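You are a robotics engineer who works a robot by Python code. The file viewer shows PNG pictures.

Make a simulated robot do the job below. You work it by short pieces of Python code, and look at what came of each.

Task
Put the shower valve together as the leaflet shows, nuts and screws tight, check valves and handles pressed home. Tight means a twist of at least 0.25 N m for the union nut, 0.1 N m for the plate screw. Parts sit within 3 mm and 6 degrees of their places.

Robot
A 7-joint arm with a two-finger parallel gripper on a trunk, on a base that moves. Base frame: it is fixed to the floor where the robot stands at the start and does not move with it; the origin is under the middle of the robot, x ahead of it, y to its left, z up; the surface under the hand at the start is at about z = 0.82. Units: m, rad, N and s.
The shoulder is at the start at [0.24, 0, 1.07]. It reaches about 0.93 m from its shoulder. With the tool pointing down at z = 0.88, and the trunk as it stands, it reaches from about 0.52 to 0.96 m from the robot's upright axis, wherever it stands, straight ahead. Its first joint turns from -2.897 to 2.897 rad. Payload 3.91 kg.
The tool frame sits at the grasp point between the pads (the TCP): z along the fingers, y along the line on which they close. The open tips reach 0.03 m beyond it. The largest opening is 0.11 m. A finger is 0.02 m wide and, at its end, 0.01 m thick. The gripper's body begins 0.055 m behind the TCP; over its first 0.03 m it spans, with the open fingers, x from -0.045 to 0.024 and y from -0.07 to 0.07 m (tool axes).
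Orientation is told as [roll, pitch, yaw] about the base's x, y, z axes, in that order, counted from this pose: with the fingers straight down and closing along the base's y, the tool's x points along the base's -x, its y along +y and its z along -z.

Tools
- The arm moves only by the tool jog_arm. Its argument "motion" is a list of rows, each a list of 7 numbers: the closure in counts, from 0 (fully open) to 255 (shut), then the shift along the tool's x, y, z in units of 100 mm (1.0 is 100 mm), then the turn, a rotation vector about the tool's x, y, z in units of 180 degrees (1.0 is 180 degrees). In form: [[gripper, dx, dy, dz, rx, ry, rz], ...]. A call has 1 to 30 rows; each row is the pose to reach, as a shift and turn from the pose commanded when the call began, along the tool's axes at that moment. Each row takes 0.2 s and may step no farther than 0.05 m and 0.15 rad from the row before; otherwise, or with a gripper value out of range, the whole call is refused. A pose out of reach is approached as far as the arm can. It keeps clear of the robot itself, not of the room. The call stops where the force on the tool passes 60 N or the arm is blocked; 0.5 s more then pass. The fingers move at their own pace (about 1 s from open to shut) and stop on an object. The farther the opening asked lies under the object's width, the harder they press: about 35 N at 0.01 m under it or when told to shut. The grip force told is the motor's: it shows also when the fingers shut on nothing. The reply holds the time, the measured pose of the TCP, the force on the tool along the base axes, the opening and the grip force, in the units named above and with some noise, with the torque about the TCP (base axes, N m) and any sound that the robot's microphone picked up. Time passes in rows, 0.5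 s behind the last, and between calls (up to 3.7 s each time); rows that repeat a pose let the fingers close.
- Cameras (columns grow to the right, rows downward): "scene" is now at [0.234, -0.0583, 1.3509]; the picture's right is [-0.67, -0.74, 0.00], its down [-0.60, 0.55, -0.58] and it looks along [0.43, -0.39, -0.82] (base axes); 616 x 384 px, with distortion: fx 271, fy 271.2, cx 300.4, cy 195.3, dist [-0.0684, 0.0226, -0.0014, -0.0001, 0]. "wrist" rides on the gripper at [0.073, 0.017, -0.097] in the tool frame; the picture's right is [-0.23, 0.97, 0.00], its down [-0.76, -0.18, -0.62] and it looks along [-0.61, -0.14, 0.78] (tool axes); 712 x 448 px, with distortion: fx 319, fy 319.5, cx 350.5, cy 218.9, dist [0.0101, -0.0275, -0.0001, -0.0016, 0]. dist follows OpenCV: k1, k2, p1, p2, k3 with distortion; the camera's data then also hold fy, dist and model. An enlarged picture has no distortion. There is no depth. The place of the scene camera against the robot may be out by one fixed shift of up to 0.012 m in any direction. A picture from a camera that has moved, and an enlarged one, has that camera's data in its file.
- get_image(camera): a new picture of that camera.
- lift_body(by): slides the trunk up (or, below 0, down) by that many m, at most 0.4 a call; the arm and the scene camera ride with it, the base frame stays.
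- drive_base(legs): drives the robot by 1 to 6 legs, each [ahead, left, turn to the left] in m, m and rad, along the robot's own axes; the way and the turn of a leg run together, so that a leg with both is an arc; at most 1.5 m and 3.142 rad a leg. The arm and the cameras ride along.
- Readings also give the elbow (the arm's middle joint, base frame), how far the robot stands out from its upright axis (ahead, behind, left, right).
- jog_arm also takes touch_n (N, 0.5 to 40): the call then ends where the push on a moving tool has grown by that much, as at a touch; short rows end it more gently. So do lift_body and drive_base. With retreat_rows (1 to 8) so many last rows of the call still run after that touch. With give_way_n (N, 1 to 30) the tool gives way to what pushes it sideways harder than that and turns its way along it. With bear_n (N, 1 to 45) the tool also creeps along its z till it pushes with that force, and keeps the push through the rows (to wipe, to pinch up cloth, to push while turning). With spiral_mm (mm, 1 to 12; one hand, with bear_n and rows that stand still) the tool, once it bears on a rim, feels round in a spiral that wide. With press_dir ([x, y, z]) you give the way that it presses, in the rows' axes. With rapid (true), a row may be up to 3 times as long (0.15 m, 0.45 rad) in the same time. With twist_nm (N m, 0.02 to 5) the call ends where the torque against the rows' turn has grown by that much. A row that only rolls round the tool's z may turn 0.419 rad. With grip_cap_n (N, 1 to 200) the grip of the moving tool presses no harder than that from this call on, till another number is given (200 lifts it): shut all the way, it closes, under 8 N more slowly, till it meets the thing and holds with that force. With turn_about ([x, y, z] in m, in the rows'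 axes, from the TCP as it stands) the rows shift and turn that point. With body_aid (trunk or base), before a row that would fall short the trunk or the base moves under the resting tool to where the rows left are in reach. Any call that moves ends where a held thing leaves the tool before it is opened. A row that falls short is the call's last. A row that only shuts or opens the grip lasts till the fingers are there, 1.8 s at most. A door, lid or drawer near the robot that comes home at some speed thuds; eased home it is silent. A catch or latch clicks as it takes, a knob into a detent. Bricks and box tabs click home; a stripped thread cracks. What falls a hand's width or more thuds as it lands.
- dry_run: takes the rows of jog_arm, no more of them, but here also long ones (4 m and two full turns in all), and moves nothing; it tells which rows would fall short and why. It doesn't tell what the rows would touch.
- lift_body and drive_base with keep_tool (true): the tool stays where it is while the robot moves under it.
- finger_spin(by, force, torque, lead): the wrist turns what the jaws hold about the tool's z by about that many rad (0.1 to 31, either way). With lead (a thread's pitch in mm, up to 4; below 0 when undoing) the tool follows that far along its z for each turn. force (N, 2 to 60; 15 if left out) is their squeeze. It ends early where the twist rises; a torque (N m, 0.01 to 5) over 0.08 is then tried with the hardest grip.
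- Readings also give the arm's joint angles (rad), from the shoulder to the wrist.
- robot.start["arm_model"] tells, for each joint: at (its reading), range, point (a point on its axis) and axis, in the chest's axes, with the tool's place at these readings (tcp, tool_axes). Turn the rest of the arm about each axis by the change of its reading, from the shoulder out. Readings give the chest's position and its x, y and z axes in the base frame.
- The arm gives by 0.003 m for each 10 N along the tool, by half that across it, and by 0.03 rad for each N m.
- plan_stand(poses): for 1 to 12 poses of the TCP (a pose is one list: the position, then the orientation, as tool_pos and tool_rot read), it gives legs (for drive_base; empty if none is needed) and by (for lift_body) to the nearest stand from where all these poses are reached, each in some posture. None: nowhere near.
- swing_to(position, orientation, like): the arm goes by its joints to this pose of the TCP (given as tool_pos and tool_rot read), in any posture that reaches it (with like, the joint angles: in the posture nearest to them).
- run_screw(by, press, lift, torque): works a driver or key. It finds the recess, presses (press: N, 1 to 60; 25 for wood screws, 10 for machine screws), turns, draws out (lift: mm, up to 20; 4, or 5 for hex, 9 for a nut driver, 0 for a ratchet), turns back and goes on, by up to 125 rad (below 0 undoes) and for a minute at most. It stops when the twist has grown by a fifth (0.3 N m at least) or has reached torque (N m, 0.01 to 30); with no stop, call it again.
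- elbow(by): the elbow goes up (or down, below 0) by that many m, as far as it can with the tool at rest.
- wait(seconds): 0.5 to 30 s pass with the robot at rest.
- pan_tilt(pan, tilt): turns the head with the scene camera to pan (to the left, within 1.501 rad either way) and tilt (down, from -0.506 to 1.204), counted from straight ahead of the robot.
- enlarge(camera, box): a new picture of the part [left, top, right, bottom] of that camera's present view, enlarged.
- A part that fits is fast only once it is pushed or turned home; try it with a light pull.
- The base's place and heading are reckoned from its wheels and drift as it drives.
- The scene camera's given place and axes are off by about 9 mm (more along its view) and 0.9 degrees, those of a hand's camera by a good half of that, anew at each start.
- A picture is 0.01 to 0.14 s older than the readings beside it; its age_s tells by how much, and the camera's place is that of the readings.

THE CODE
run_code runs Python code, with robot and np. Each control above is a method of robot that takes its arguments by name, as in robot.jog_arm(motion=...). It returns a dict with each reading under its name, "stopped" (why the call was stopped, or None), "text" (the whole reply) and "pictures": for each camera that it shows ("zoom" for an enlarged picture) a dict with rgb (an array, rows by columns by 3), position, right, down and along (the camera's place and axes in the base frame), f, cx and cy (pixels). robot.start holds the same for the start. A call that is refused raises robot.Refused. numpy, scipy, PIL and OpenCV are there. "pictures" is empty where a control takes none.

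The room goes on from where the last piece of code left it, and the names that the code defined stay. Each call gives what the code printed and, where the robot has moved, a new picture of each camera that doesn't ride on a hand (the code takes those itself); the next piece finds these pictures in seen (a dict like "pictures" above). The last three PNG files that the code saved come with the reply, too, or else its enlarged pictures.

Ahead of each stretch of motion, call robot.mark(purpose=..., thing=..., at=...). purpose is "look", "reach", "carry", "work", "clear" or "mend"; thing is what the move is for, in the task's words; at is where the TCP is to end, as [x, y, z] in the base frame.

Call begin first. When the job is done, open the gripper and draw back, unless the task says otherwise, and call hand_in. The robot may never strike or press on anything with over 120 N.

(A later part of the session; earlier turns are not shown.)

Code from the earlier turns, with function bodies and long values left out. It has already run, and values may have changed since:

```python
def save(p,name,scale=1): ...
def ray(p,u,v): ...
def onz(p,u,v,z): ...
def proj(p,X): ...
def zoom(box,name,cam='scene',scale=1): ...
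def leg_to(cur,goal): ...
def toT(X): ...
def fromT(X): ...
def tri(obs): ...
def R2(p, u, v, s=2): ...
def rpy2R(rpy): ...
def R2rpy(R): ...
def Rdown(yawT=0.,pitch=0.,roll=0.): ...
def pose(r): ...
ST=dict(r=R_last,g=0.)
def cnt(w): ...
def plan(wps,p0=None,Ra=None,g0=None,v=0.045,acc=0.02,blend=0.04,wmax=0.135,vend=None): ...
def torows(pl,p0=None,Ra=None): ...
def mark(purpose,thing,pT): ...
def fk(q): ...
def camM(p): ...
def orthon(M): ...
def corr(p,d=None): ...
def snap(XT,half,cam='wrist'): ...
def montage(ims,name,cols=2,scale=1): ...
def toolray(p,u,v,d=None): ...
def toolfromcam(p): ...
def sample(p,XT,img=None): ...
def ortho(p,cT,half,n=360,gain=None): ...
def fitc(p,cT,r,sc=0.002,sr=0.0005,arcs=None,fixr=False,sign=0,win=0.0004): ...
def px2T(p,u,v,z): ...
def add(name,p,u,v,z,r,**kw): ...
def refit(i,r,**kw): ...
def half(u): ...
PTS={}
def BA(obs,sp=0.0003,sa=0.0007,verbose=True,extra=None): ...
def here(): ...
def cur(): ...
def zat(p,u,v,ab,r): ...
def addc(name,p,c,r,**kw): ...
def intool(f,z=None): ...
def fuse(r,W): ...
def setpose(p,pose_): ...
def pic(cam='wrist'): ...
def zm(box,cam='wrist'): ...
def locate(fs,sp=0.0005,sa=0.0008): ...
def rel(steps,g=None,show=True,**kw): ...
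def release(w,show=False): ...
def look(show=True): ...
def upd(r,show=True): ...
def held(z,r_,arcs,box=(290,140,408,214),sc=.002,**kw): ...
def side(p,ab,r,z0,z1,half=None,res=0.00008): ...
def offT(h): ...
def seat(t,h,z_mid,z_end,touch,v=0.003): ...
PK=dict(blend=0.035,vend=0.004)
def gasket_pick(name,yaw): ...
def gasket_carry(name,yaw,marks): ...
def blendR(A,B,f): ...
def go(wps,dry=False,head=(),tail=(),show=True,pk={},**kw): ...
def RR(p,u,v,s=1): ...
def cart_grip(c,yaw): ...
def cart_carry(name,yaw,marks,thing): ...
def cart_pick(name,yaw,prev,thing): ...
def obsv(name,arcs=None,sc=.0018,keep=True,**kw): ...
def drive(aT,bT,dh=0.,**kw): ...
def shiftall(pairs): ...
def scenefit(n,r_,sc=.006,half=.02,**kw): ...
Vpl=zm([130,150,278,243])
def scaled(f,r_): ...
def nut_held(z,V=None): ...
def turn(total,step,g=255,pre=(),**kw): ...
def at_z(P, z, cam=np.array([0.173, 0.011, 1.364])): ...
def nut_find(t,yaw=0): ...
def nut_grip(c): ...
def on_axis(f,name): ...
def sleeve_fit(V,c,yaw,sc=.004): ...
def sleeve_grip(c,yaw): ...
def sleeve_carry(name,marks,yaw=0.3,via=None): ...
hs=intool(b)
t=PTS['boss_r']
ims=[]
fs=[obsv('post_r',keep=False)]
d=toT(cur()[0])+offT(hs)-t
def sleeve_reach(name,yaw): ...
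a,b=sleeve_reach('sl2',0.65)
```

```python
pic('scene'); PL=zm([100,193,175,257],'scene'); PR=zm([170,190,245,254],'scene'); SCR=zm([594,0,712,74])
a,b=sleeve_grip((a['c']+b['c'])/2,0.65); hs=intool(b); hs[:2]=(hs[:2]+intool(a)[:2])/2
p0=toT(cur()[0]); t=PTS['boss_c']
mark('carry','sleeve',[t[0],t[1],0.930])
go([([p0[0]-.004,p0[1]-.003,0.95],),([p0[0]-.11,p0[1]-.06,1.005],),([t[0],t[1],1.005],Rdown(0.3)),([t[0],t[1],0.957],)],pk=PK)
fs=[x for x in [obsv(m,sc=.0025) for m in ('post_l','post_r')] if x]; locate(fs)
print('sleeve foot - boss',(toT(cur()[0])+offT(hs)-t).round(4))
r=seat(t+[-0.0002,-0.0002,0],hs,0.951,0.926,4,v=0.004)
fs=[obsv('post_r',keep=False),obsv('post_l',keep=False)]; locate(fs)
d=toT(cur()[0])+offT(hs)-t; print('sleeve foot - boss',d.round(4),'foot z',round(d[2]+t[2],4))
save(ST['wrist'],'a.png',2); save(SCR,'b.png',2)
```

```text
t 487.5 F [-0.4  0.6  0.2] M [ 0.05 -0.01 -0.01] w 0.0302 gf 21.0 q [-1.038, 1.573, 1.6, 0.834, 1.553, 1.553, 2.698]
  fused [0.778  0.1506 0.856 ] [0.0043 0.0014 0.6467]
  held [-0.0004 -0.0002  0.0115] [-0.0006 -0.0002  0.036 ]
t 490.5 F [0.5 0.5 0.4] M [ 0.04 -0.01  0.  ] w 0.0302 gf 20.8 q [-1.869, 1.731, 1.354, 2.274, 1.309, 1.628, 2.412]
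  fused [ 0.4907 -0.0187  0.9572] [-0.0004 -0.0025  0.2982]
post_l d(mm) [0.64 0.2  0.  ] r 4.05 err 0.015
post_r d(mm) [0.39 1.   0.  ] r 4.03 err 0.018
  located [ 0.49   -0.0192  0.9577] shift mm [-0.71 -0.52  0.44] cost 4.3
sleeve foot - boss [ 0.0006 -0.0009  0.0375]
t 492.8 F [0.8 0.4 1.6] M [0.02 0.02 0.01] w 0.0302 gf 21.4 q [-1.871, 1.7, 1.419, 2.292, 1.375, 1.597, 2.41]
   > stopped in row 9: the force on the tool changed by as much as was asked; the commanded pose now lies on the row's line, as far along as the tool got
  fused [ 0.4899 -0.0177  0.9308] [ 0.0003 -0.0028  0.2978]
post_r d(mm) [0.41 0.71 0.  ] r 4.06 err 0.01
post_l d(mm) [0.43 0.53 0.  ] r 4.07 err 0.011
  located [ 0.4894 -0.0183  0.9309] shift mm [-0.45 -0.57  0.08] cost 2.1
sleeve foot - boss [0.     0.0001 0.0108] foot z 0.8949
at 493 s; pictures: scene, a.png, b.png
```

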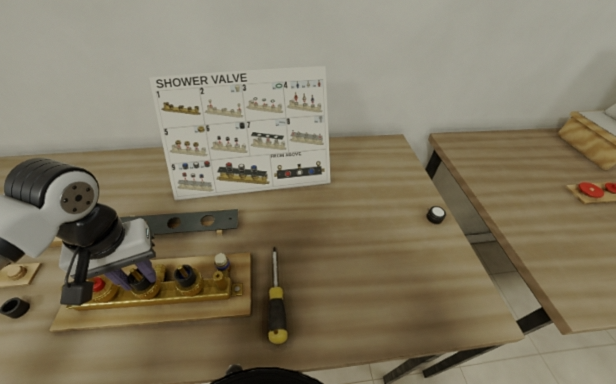

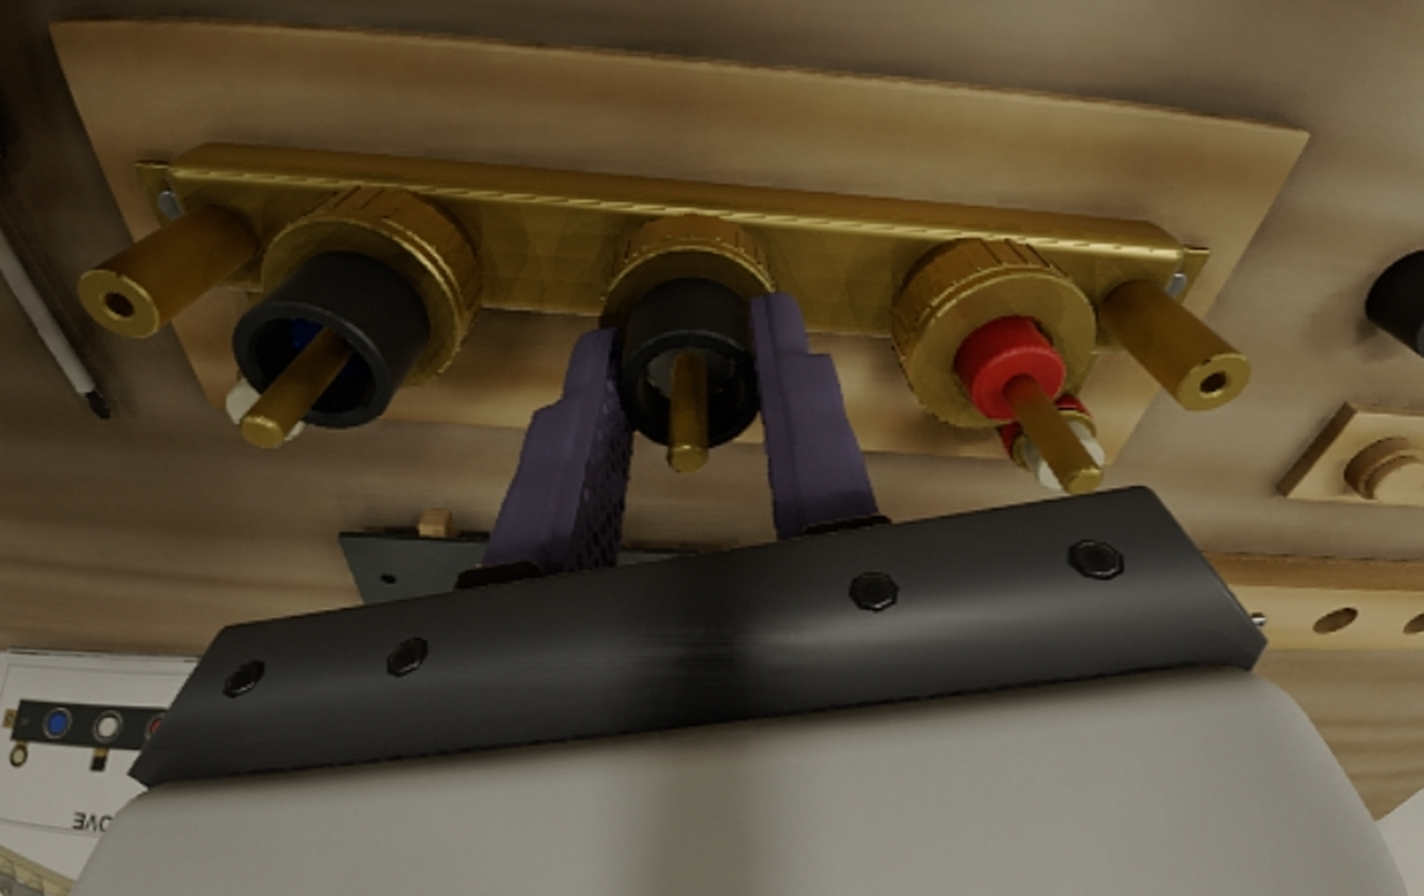

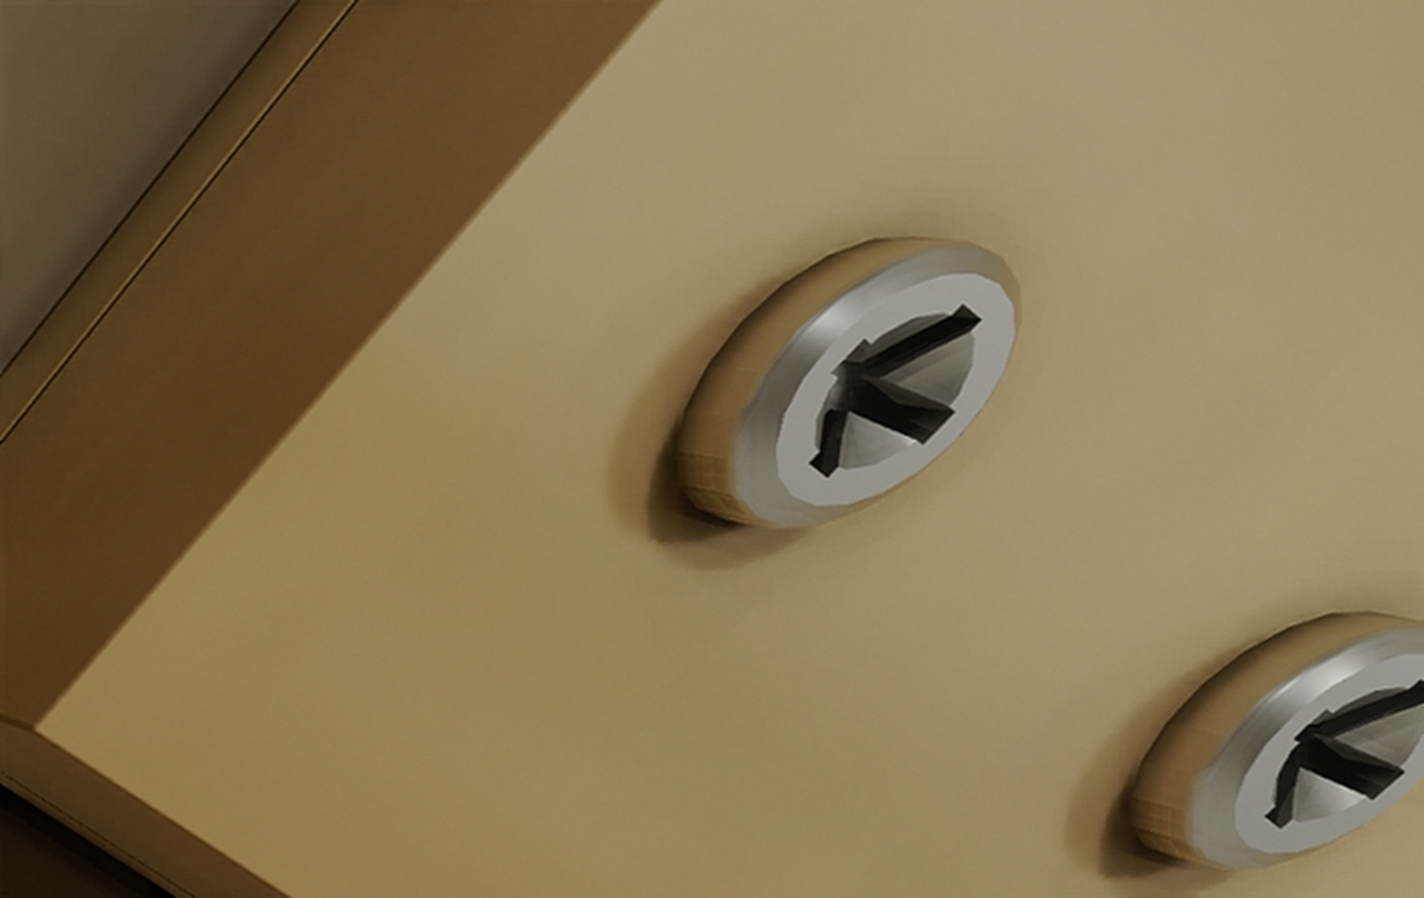

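```python
a,b=sleeve_reach('sl1',0.8)
assert a['err']<0.05 and b['err']<0.05 and np.linalg.norm((a['c']-b['c'])[:2])<0.001
a,b=sleeve_grip((a['c']+b['c'])/2,0.8); hs=intool(b); hs[:2]=(hs[:2]+intool(a)[:2])/2
fs=sleeve_carry('boss_l',['post_l'],yaw=0.4); t=PTS['boss_l']
print('sleeve foot - boss',(toT(cur()[0])+offT(hs)-t).round(4))
save(ST['wrist'],'a.png',2); montage([x['im'] for x in [a,b]+fs],'b.png',3)
```

```text
> mean force: [0.03, 0.24, -0.09]
t 496.5 F [ 0.2 -0.4  0.5] M [ 0.01 -0.    0.01] w 0.0481 gf 0.1 q [-1.843, 1.606, 1.559, 1.538, 1.536, 1.585, 2.642]
  fused [0.4903 0.2491 0.8816] [0.0025 0.0011 0.8024]
 sleeve top [0.4921 0.2521 0.8445] 0.01598 0.016 foot [0.4921 0.2522 0.82  ] 0.01597 0.009
t 498.3 F [-0.6 -0.4 -0.7] M [0.02 0.03 0.03] w 0.0305 gf 24.5 q [-1.834, 1.574, 1.592, 1.524, 1.566, 1.553, 2.649]
  fused [0.4924 0.2516 0.8558] [0.002  0.0027 0.8032]
  held [ 0.0002 -0.0001  0.0113] [ 0.     -0.0002  0.0358]
t 500.9 F [-0.   0.2  0.5] M [ 0.04  0.02 -0.01] w 0.0305 gf 21.3 q [-1.916, 1.702, 1.381, 2.089, 1.361, 1.669, 2.548]
  fused [0.4905 0.0624 0.9585] [1.000e-04 7.000e-04 3.964e-01]
post_l d(mm) [1.11 0.98 0.  ] r 4.08 err 0.006
  located [0.4897 0.0617 0.958 ] shift mm [-0.79 -0.71 -0.53] cost 5.0
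sleeve foot - boss [-0.0014 -0.0001  0.0382]
at 501 s; pictures: scene, a.png, b.png
```

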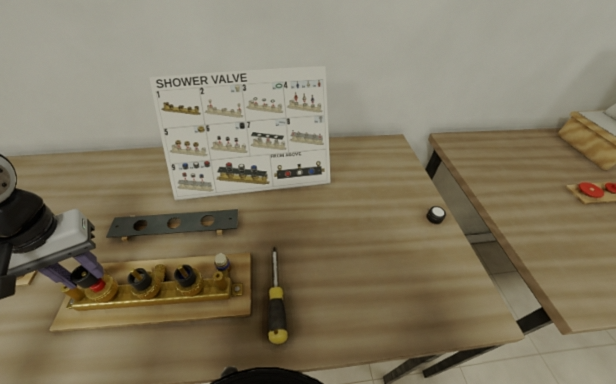

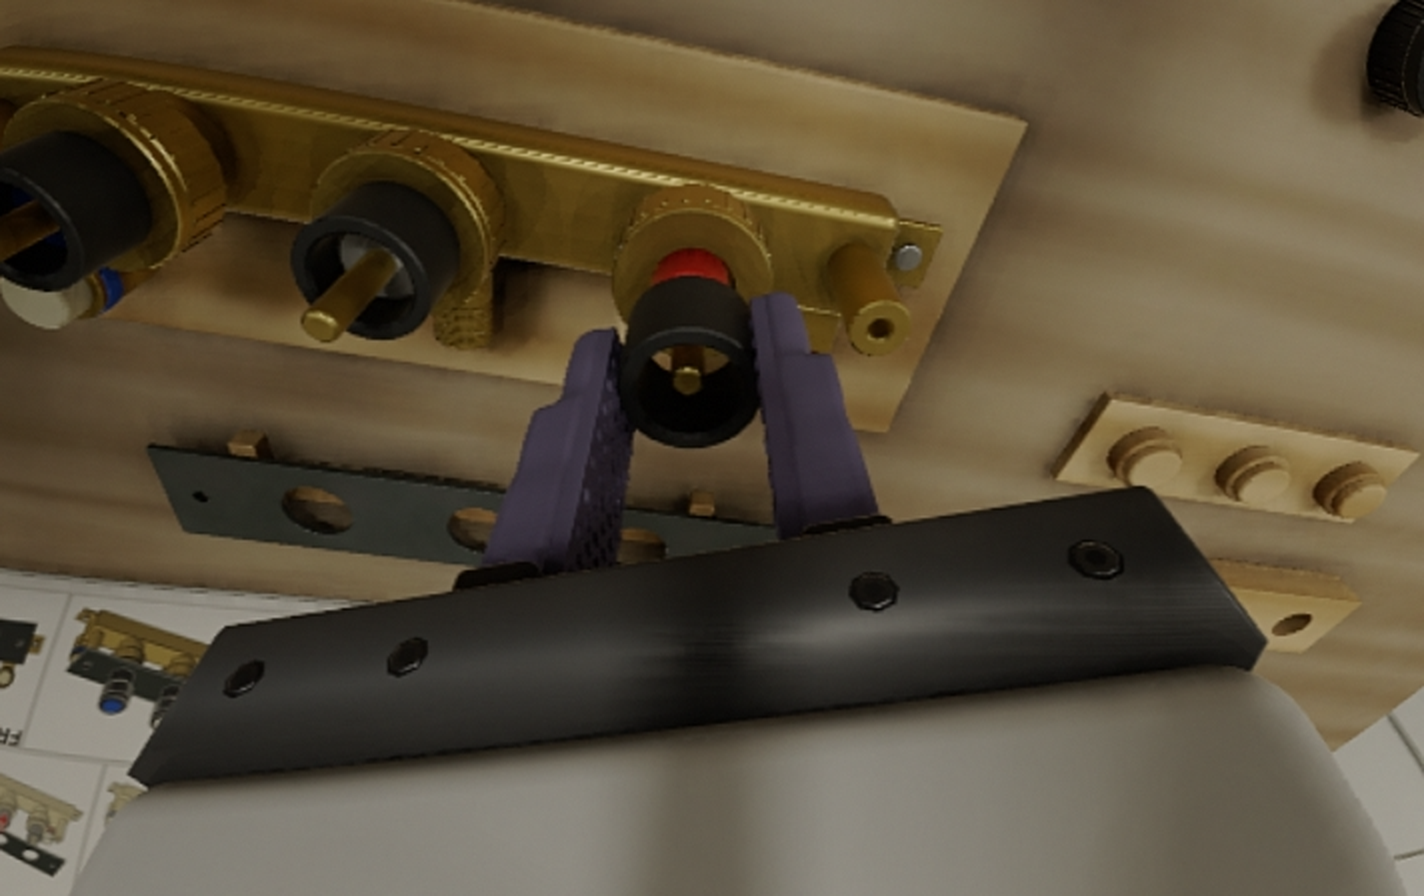

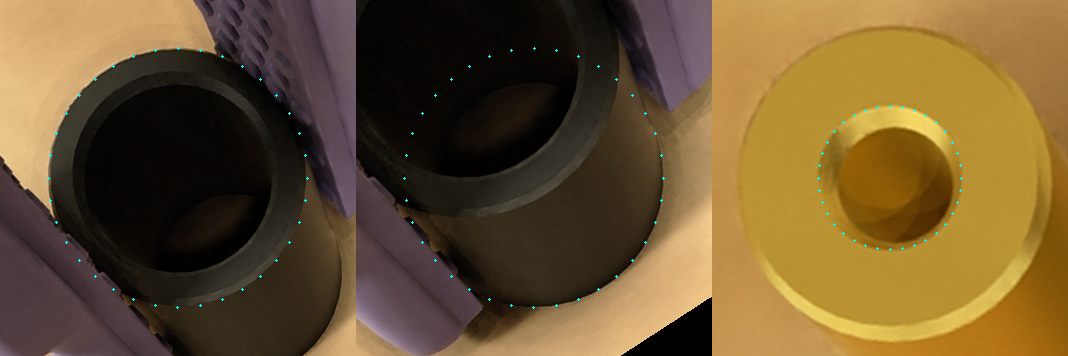

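```python
shiftall([('post_l',PTS['post_l']+[.0007,.0006,0])]); locate(fs); t=PTS['boss_l']
r=seat(t+[-0.0001,-0.0001,0],hs,0.951,0.926,4,v=0.004)
fs=[obsv('post_l',keep=False)]; locate(fs)
d=toT(cur()[0])+offT(hs)-t; print('sleeve foot - boss',d.round(4),'foot z',round(d[2]+t[2],4))
save(zm([255,110,443,255]),'a.png',2)
pic('scene'); PL=zm([100,193,203,257],'scene'); PR=zm([150,190,253,254],'scene'); save(PL,'b.png',2); save(PR,'c.png',2)
Vq=zm([65,205,200,290])
```

```text
drift mm [0.7 0.6] turn 0.0 rest [array([0., 0.])]
  located [0.4902 0.0622 0.9583] shift mm [-0.27 -0.26 -0.23] cost 0.8
t 503.3 F [-0.  -0.5  1.1] M [0.01 0.03 0.  ] w 0.0305 gf 21.4 q [-1.911, 1.669, 1.438, 2.103, 1.417, 1.635, 2.541]
   > stopped in row 9: the force on the tool changed by as much as was asked; the commanded pose now lies on the row's line, as far along as the tool got
  fused [0.493  0.0612 0.9301] [-0.0005  0.0007  0.3973]
post_l d(mm) [ 0.02 -0.89  0.  ] r 4.05 err 0.013
  located [0.4928 0.0619 0.9303] shift mm [-0.17  0.72  0.25] cost 2.4
sleeve foot - boss [ 0.001  -0.0005  0.0105] foot z 0.8946
at 503 s; pictures: scene, a.png, b.png, c.png
```

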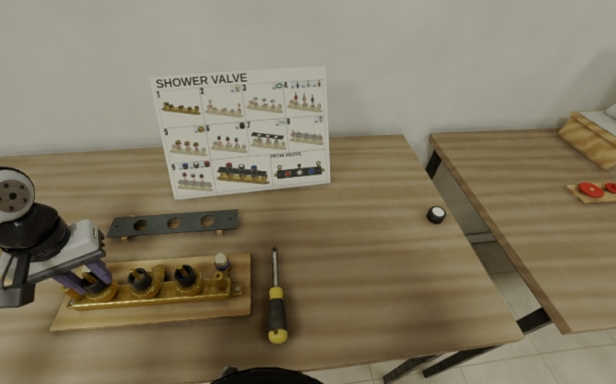

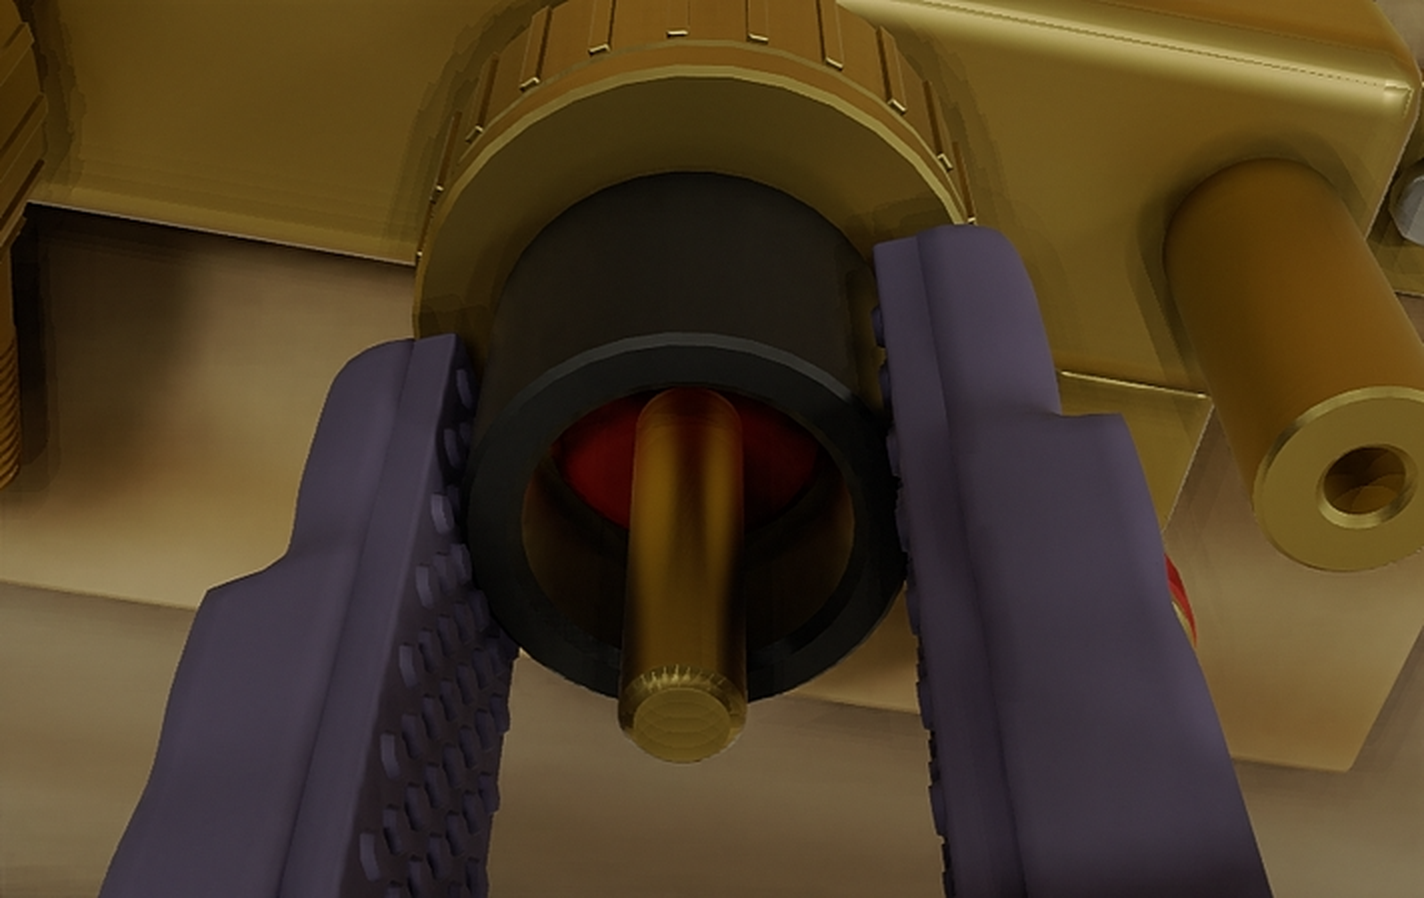

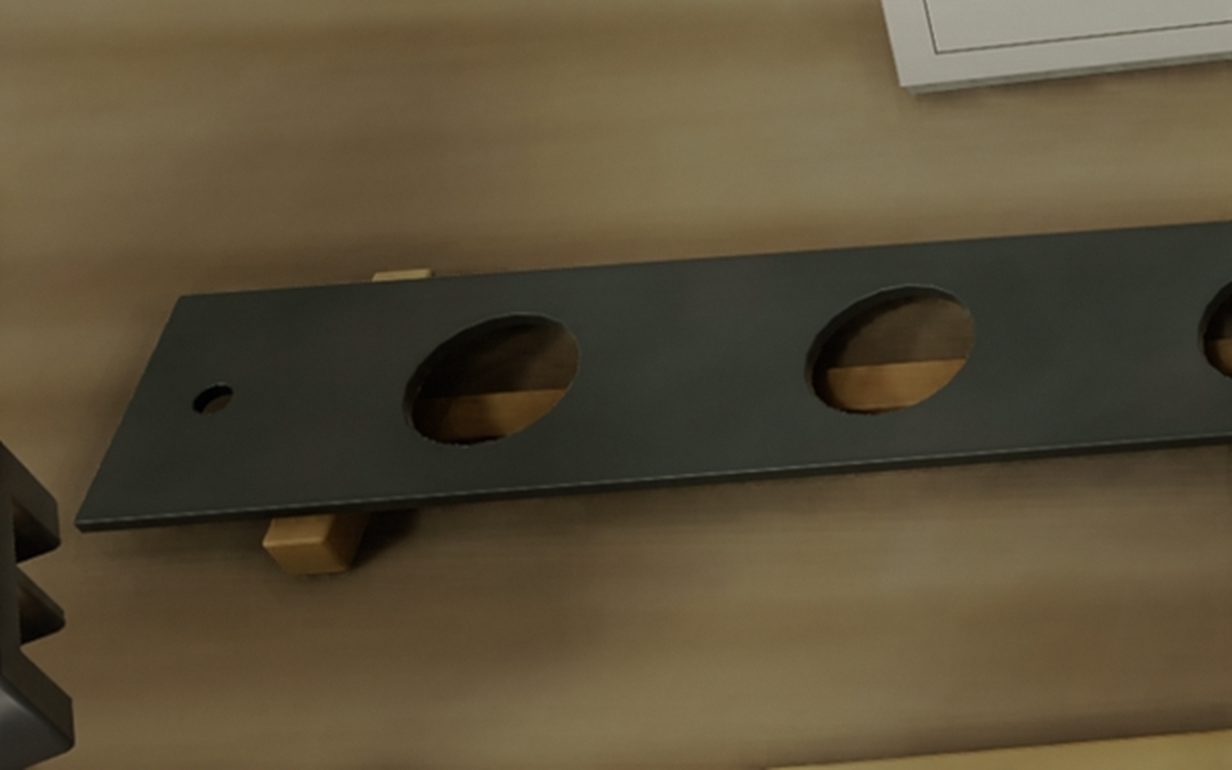

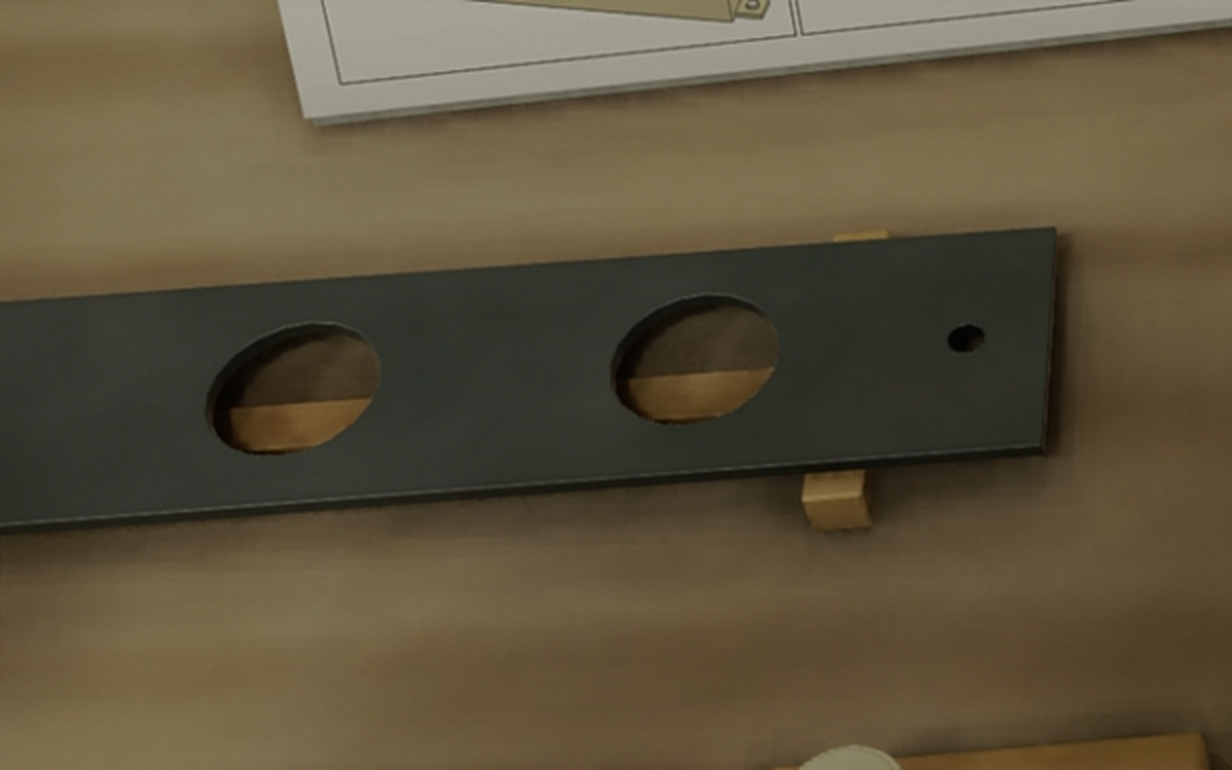

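```python
z=0.835; PF={}
for n,P_,u,v,r_ in [('hl',PL,213,399,.0037),('bl',PL,492,380,.017),('bc',PL,890,350,.017),('br',PR,695,359,.017),('hr',PR,966,338,.0037)]:
    f=fitc(P_,px2T(P_,half(u),half(v),z),r_,sr=.0005,sc=.001); PF[n]=f; print(n,f['c'].round(4),round(f['r'],5))
for n,P_,u,v in [('fl',PL,180,297),('nl',PL,76,523),('fr',PR,1055,228),('nr',PR,1044,446)]: print(n,px2T(P_,half(u),half(v),z).round(4))
print('span',np.linalg.norm(PF['hl']['c']-PF['hr']['c']))
f=fitc(Vpl,px2T(Vpl,half(501),half(396),z),.017,sr=.0005,sc=.002); print('wrist bl',f['c'].round(4),f['r']); g=fitc(Vpl,px2T(Vpl,half(1032),half(415),z),.0036,sr=.0004,sc=.001); print('wrist hl',g['c'].round(4),g['r'],np.linalg.norm(f['c']-g['c']))
print(px2T(Vpl,half(1152),half(181),z).round(4),px2T(Vpl,half(1158),half(163),z-.003).round(4),px2T(Vpl,half(600),half(617),z).round(4))
montage([PF[k]['im'] for k in PF]+[f['im'],g['im']],'a.png',4)
print(PTS['post_l']-PTS['post_r'])
```

```text
hl [0.6723 0.1144 0.835 ] 0.0035
bl [0.6718 0.0595 0.835 ] 0.01652
bc [ 0.6708 -0.0207  0.835 ] 0.01669
br [ 0.6699 -0.1007  0.835 ] 0.01668
hr [ 0.6694 -0.1556  0.835 ] 0.00348
fl [0.7007 0.1305 0.835 ]
nl [0.6437 0.1307 0.835 ]
fr [ 0.6974 -0.1727  0.835 ]
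nr [ 0.6401 -0.1727  0.835 ]
span 0.2699679485341233
wrist bl [0.6709 0.0547 0.835 ] 0.01671480685293945
wrist hl [0.6717 0.1096 0.835 ] 0.003552383805661414 0.0548765350221514
[0.6432 0.127  0.835 ] [0.6429 0.1269 0.832 ] [0.6998 0.0566 0.835 ]
[3.03255529e-03 2.70017854e-01 5.69058128e-05]
at 503 s; pictures: a.png
```

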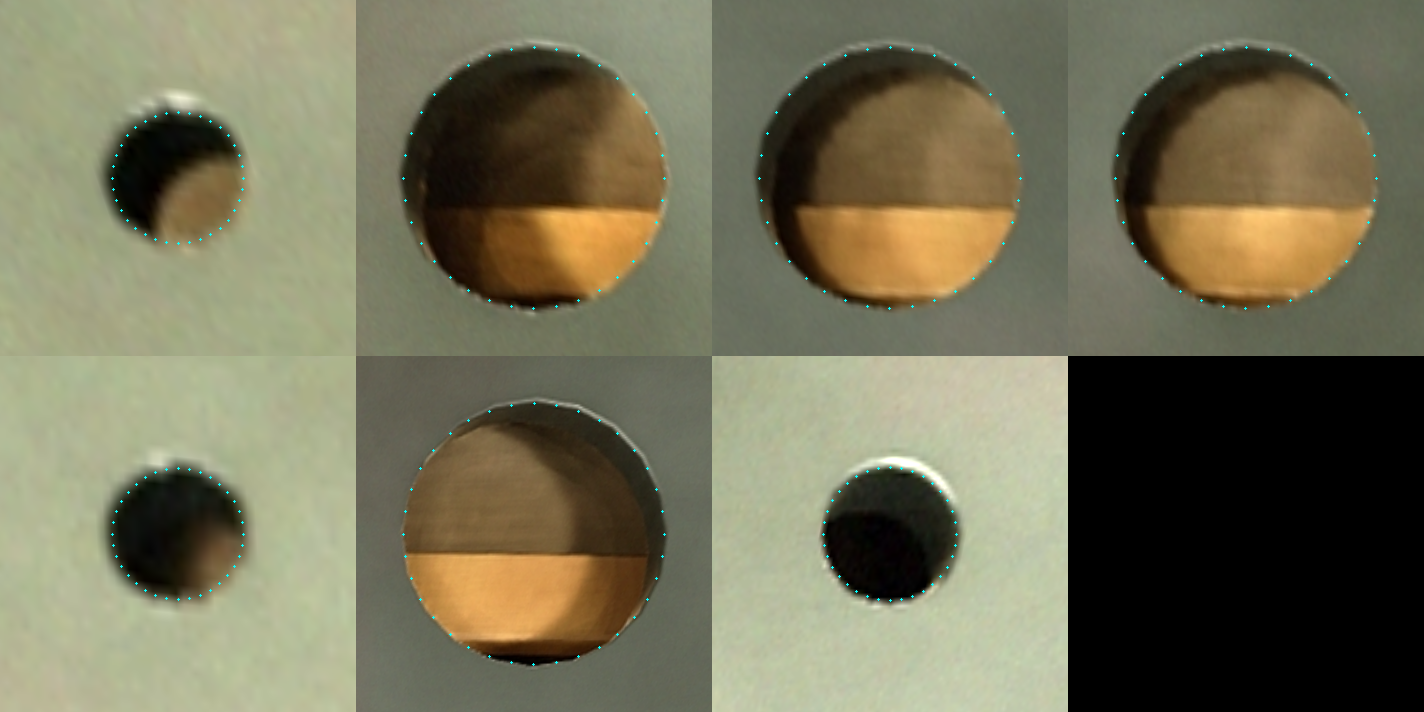

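```python
PTS['plate']=np.array([0.6708,-0.0206,0.835]); t=PTS['plate']; p0=toT(cur()[0]); yawP=np.pi/2-0.0108
mark('clear','sleeve',[p0[0],p0[1],0.98]); release(0.048)
mark('reach','plate',[t[0],t[1],0.856])
go([([p0[0],p0[1],1.0],Rdown(0.6)),([t[0]-.004,t[1],0.955],Rdown(yawP),cnt(.076)),([t[0],t[1],0.882],)],pk=dict(blend=0.028,vend=0.004))
save(ST['wrist'],'a.png',2)
def hole(cT,r_=.0167,sc=.003,arcs=None,hf=None):
    f=fitc(snap(cT,hf or r_+.01),cT,r_,sr=.0002,sc=sc,arcs=arcs,win=.0002); print(' hole',f['c'].round(4),round(f['r'],5),round(f['err'],3)); return f
h1=hole(PF['bc']['c']); h2=hole(PF['bl']['c']); h3=hole(PF['hl']['c'],.0035); h4=hole(PF['br']['c'],arcs=[(10,170)])
montage([h['im'] for h in (h1,h2,h3,h4)],'b.png',4)
```

```text
> mean force: [0.12, 0.18, -0.09]
t 507.6 F [ 0.1  0.1 -0.4] M [-0.04  0.02  0.02] w 0.0816 gf 0.1 q [-1.361, 1.752, 1.665, 1.787, 1.408, 1.442, 1.175]
  fused [ 0.6703 -0.0199  0.8826] [1.3000e-03 3.1000e-03 1.5597e+00]
 hole [ 0.6704 -0.02    0.835 ] 0.01677 0.033
 hole [0.6713 0.0599 0.835 ] 0.01676 0.058
 hole [0.6694 0.1162 0.835 ] 0.00328 0.056
 hole [ 0.6698 -0.1001  0.835 ] 0.01674 0.057
at 508 s; pictures: scene, a.png, b.png
```

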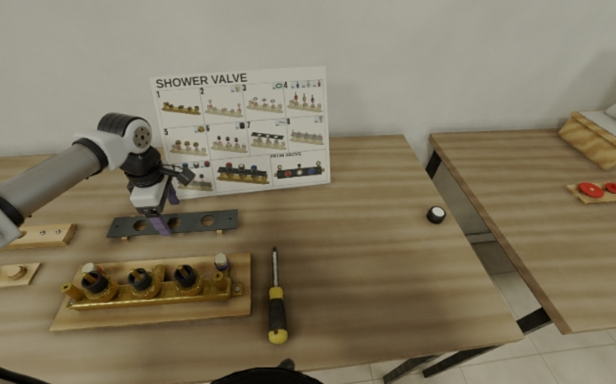

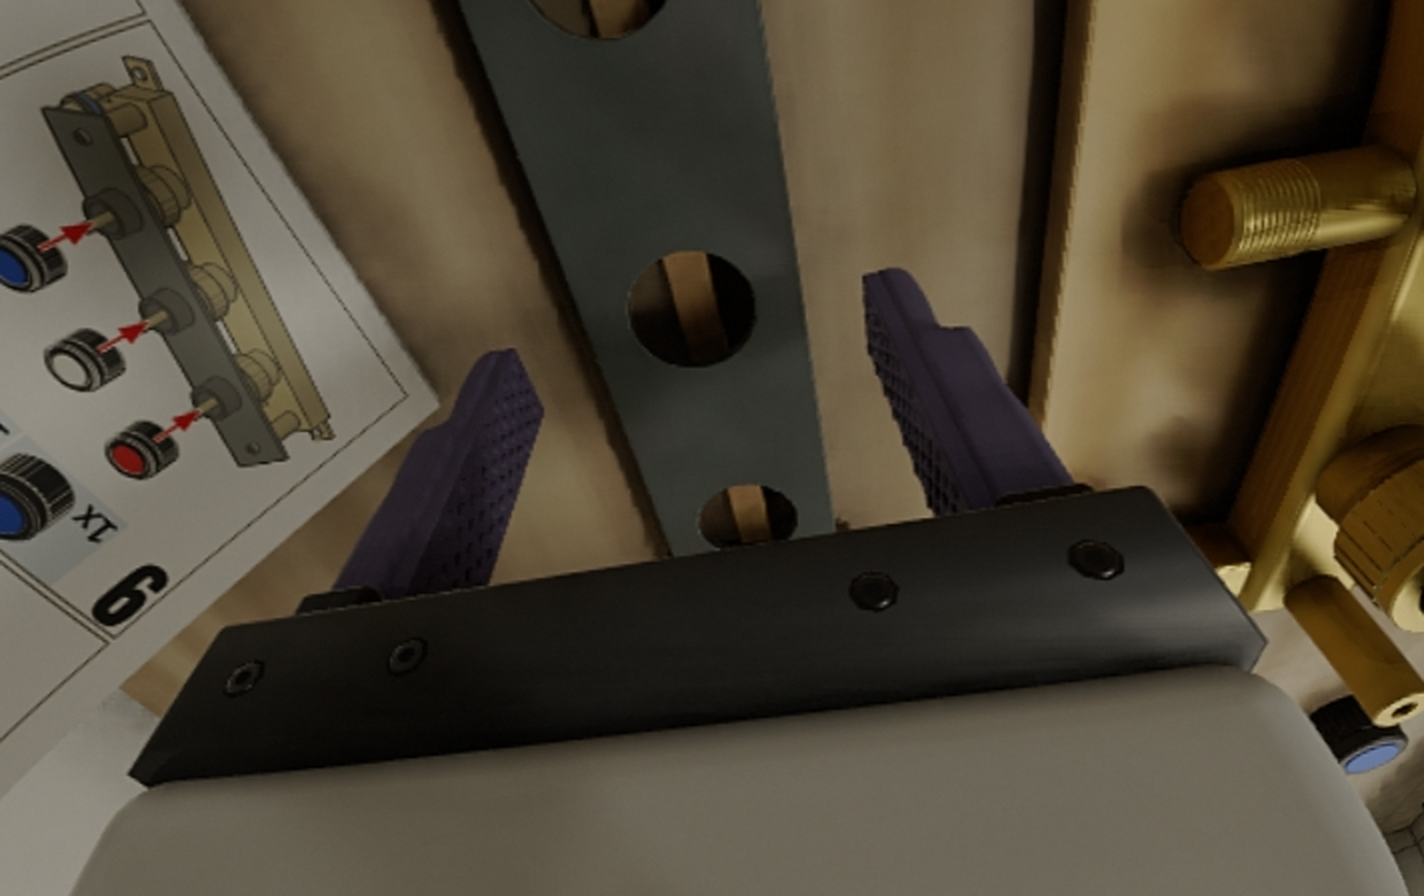

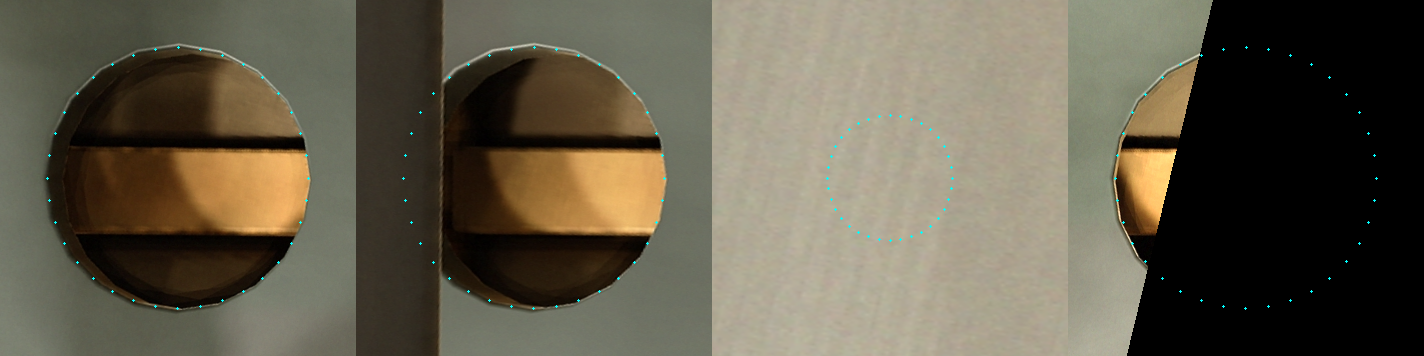

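```python
pic('scene'); ims=[]
fl=scenefit('post_l',.00397,sc=.003); fr=scenefit('post_r',.00397,sc=.003); dsc=(fl['c']-PTS['post_l']+fr['c']-PTS['post_r'])/2
for n in ('boss_l','boss_c','boss_r'):
    c=np.array([PTS[n][0],PTS[n][1],0.8945])+dsc; V=snap(c+[0,0,.01],.02,'scene'); o=toT(corr(V)['position']); az=np.degrees(np.arctan2(o[1]-c[1],o[0]-c[0]))
    f=fitc(V,c,.016,sc=.002,sr=0,arcs=[(az-80,az+80)],sign=1,fixr=True,win=.0003); print(n,'sleeve offset mm',((f['c']-c)*1e3).round(2),round(f['err'],3)); ims.append(f['im'])
montage(ims,'b.png',3)
c=h1['c']
r=go([([c[0],c[1],0.856],None,cnt(0.070))],tail=(cnt(0.045),),pk=dict(acc=0.008,vend=0.003))
hp=hole(c,sc=.002); hP=intool(hp); print(hP)
save(ST['wrist'],'a.png',2)
```

```text
post_l [0.4924 0.1164 0.8992] [-0.05 -0.68  0.  ] 0.00395 0.013
post_r [ 0.4895 -0.1538  0.8992] [ 0.14 -0.9   0.  ] 0.00389 0.025
boss_l sleeve offset mm [ 0.86 -0.43  0.  ] 0.033
boss_c sleeve offset mm [0.05 0.37 0.  ] 0.025
boss_r sleeve offset mm [0.24 0.36 0.  ] 0.039
t 509.6 F [-0.2 -0.1  0.3] M [0.   0.01 0.01] w 0.0578 gf 34.9 q [-1.354, 1.719, 1.707, 1.789, 1.449, 1.407, 1.169]
  fused [ 0.6702 -0.02    0.8561] [1.000e-03 4.300e-03 1.558e+00]
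 hole [ 0.6704 -0.0201  0.835 ] 0.01674 0.033
[-4.68237442e-05 -1.99776096e-04  2.10524639e-02]
at 510 s; pictures: scene, b.png, a.png
```

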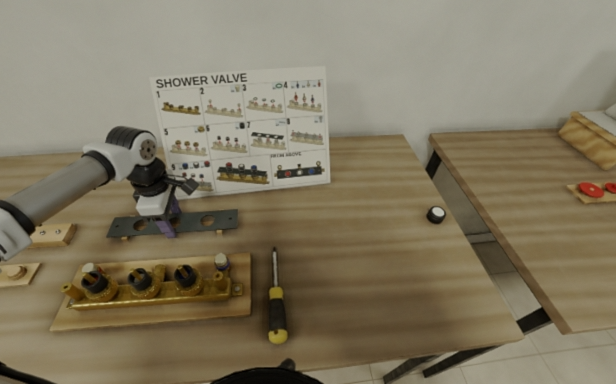

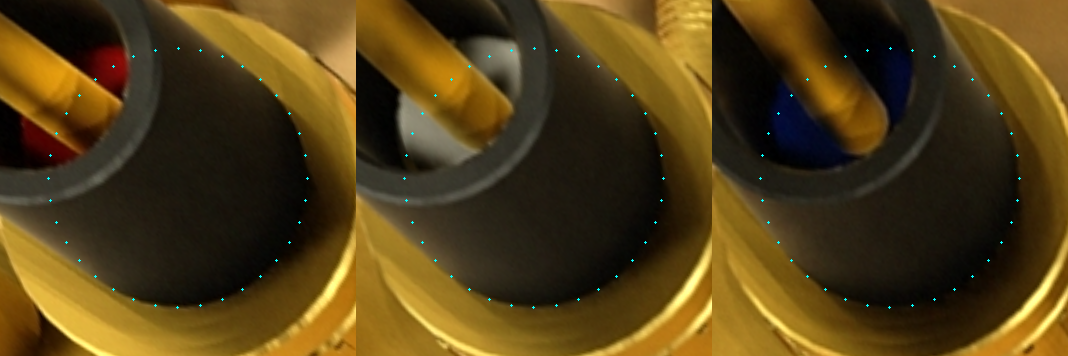

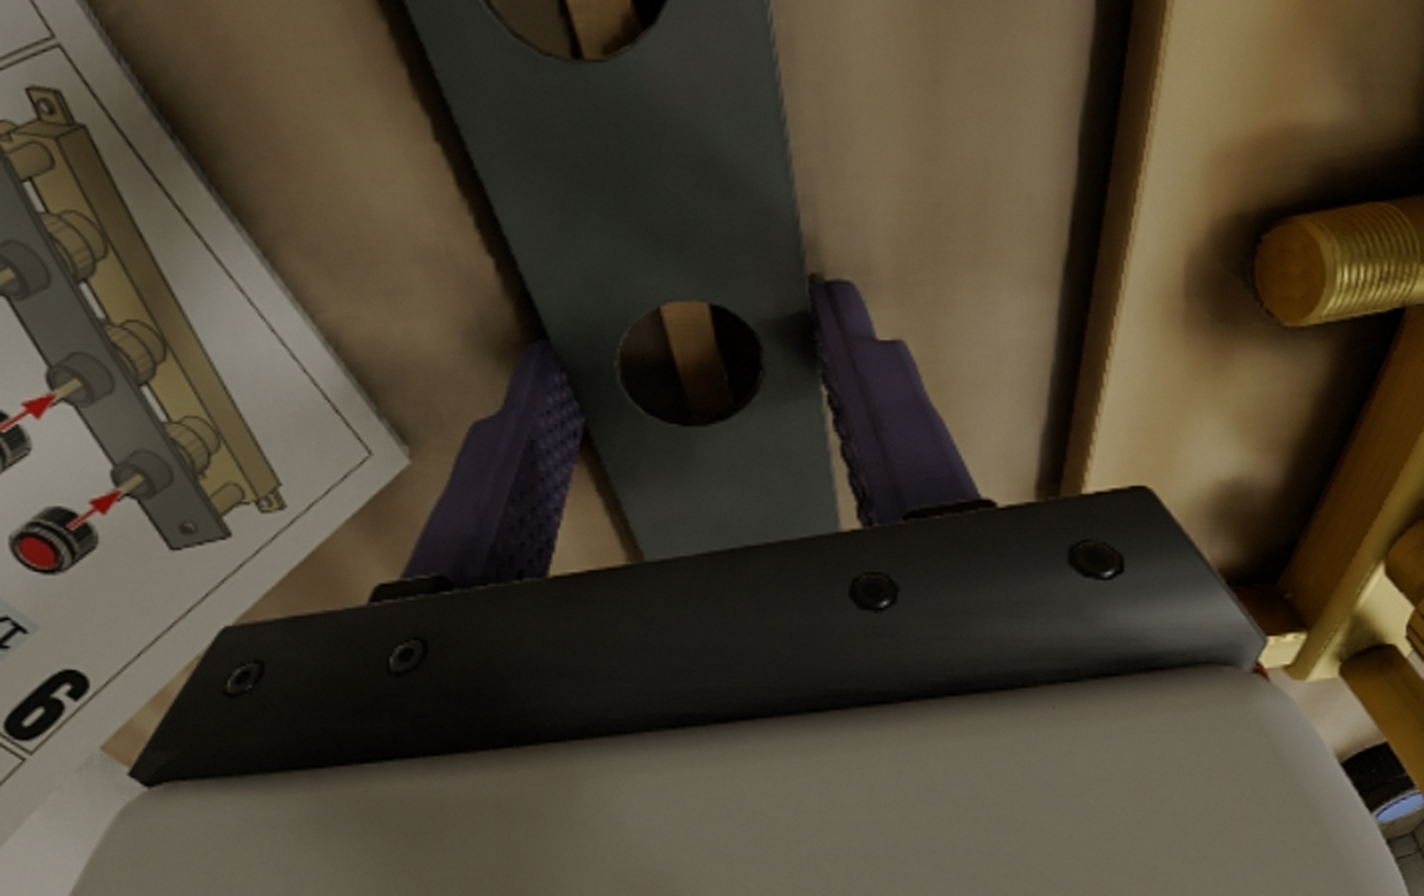

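```python
t=PTS['boss_c']; p0=toT(cur()[0])
mark('carry','plate',[t[0],t[1],0.924])
go([([p0[0],p0[1],0.995],),([t[0]+.0003,t[1],0.995],),([t[0]+.0003,t[1],0.949],)],pk=dict(blend=0.03,vend=0.004,v=0.035,acc=0.012))
save(ST['wrist'],'a.png',2)
pic('scene'); zt=toT(cur()[0])[2]-0.021
SA=snap([PTS['post_l'][0],PTS['post_l'][1]-.025,0.915],.04,'scene'); SB=snap([PTS['post_r'][0],PTS['post_r'][1]+.025,0.915],.04,'scene'); save(SA,'b.png',2); save(SB,'c.png',2)
```

```text
t 512.7 F [ 0.4  1.2 -1.6] M [0.03 0.01 0.01] w 0.0574 gf 34.7 q [-1.883, 1.827, 1.421, 2.271, 1.274, 1.518, 1.183]
  fused [ 0.4914 -0.0188  0.9497] [0.0019 0.004  1.5586]
at 513 s; pictures: scene, a.png, b.png, c.png
```

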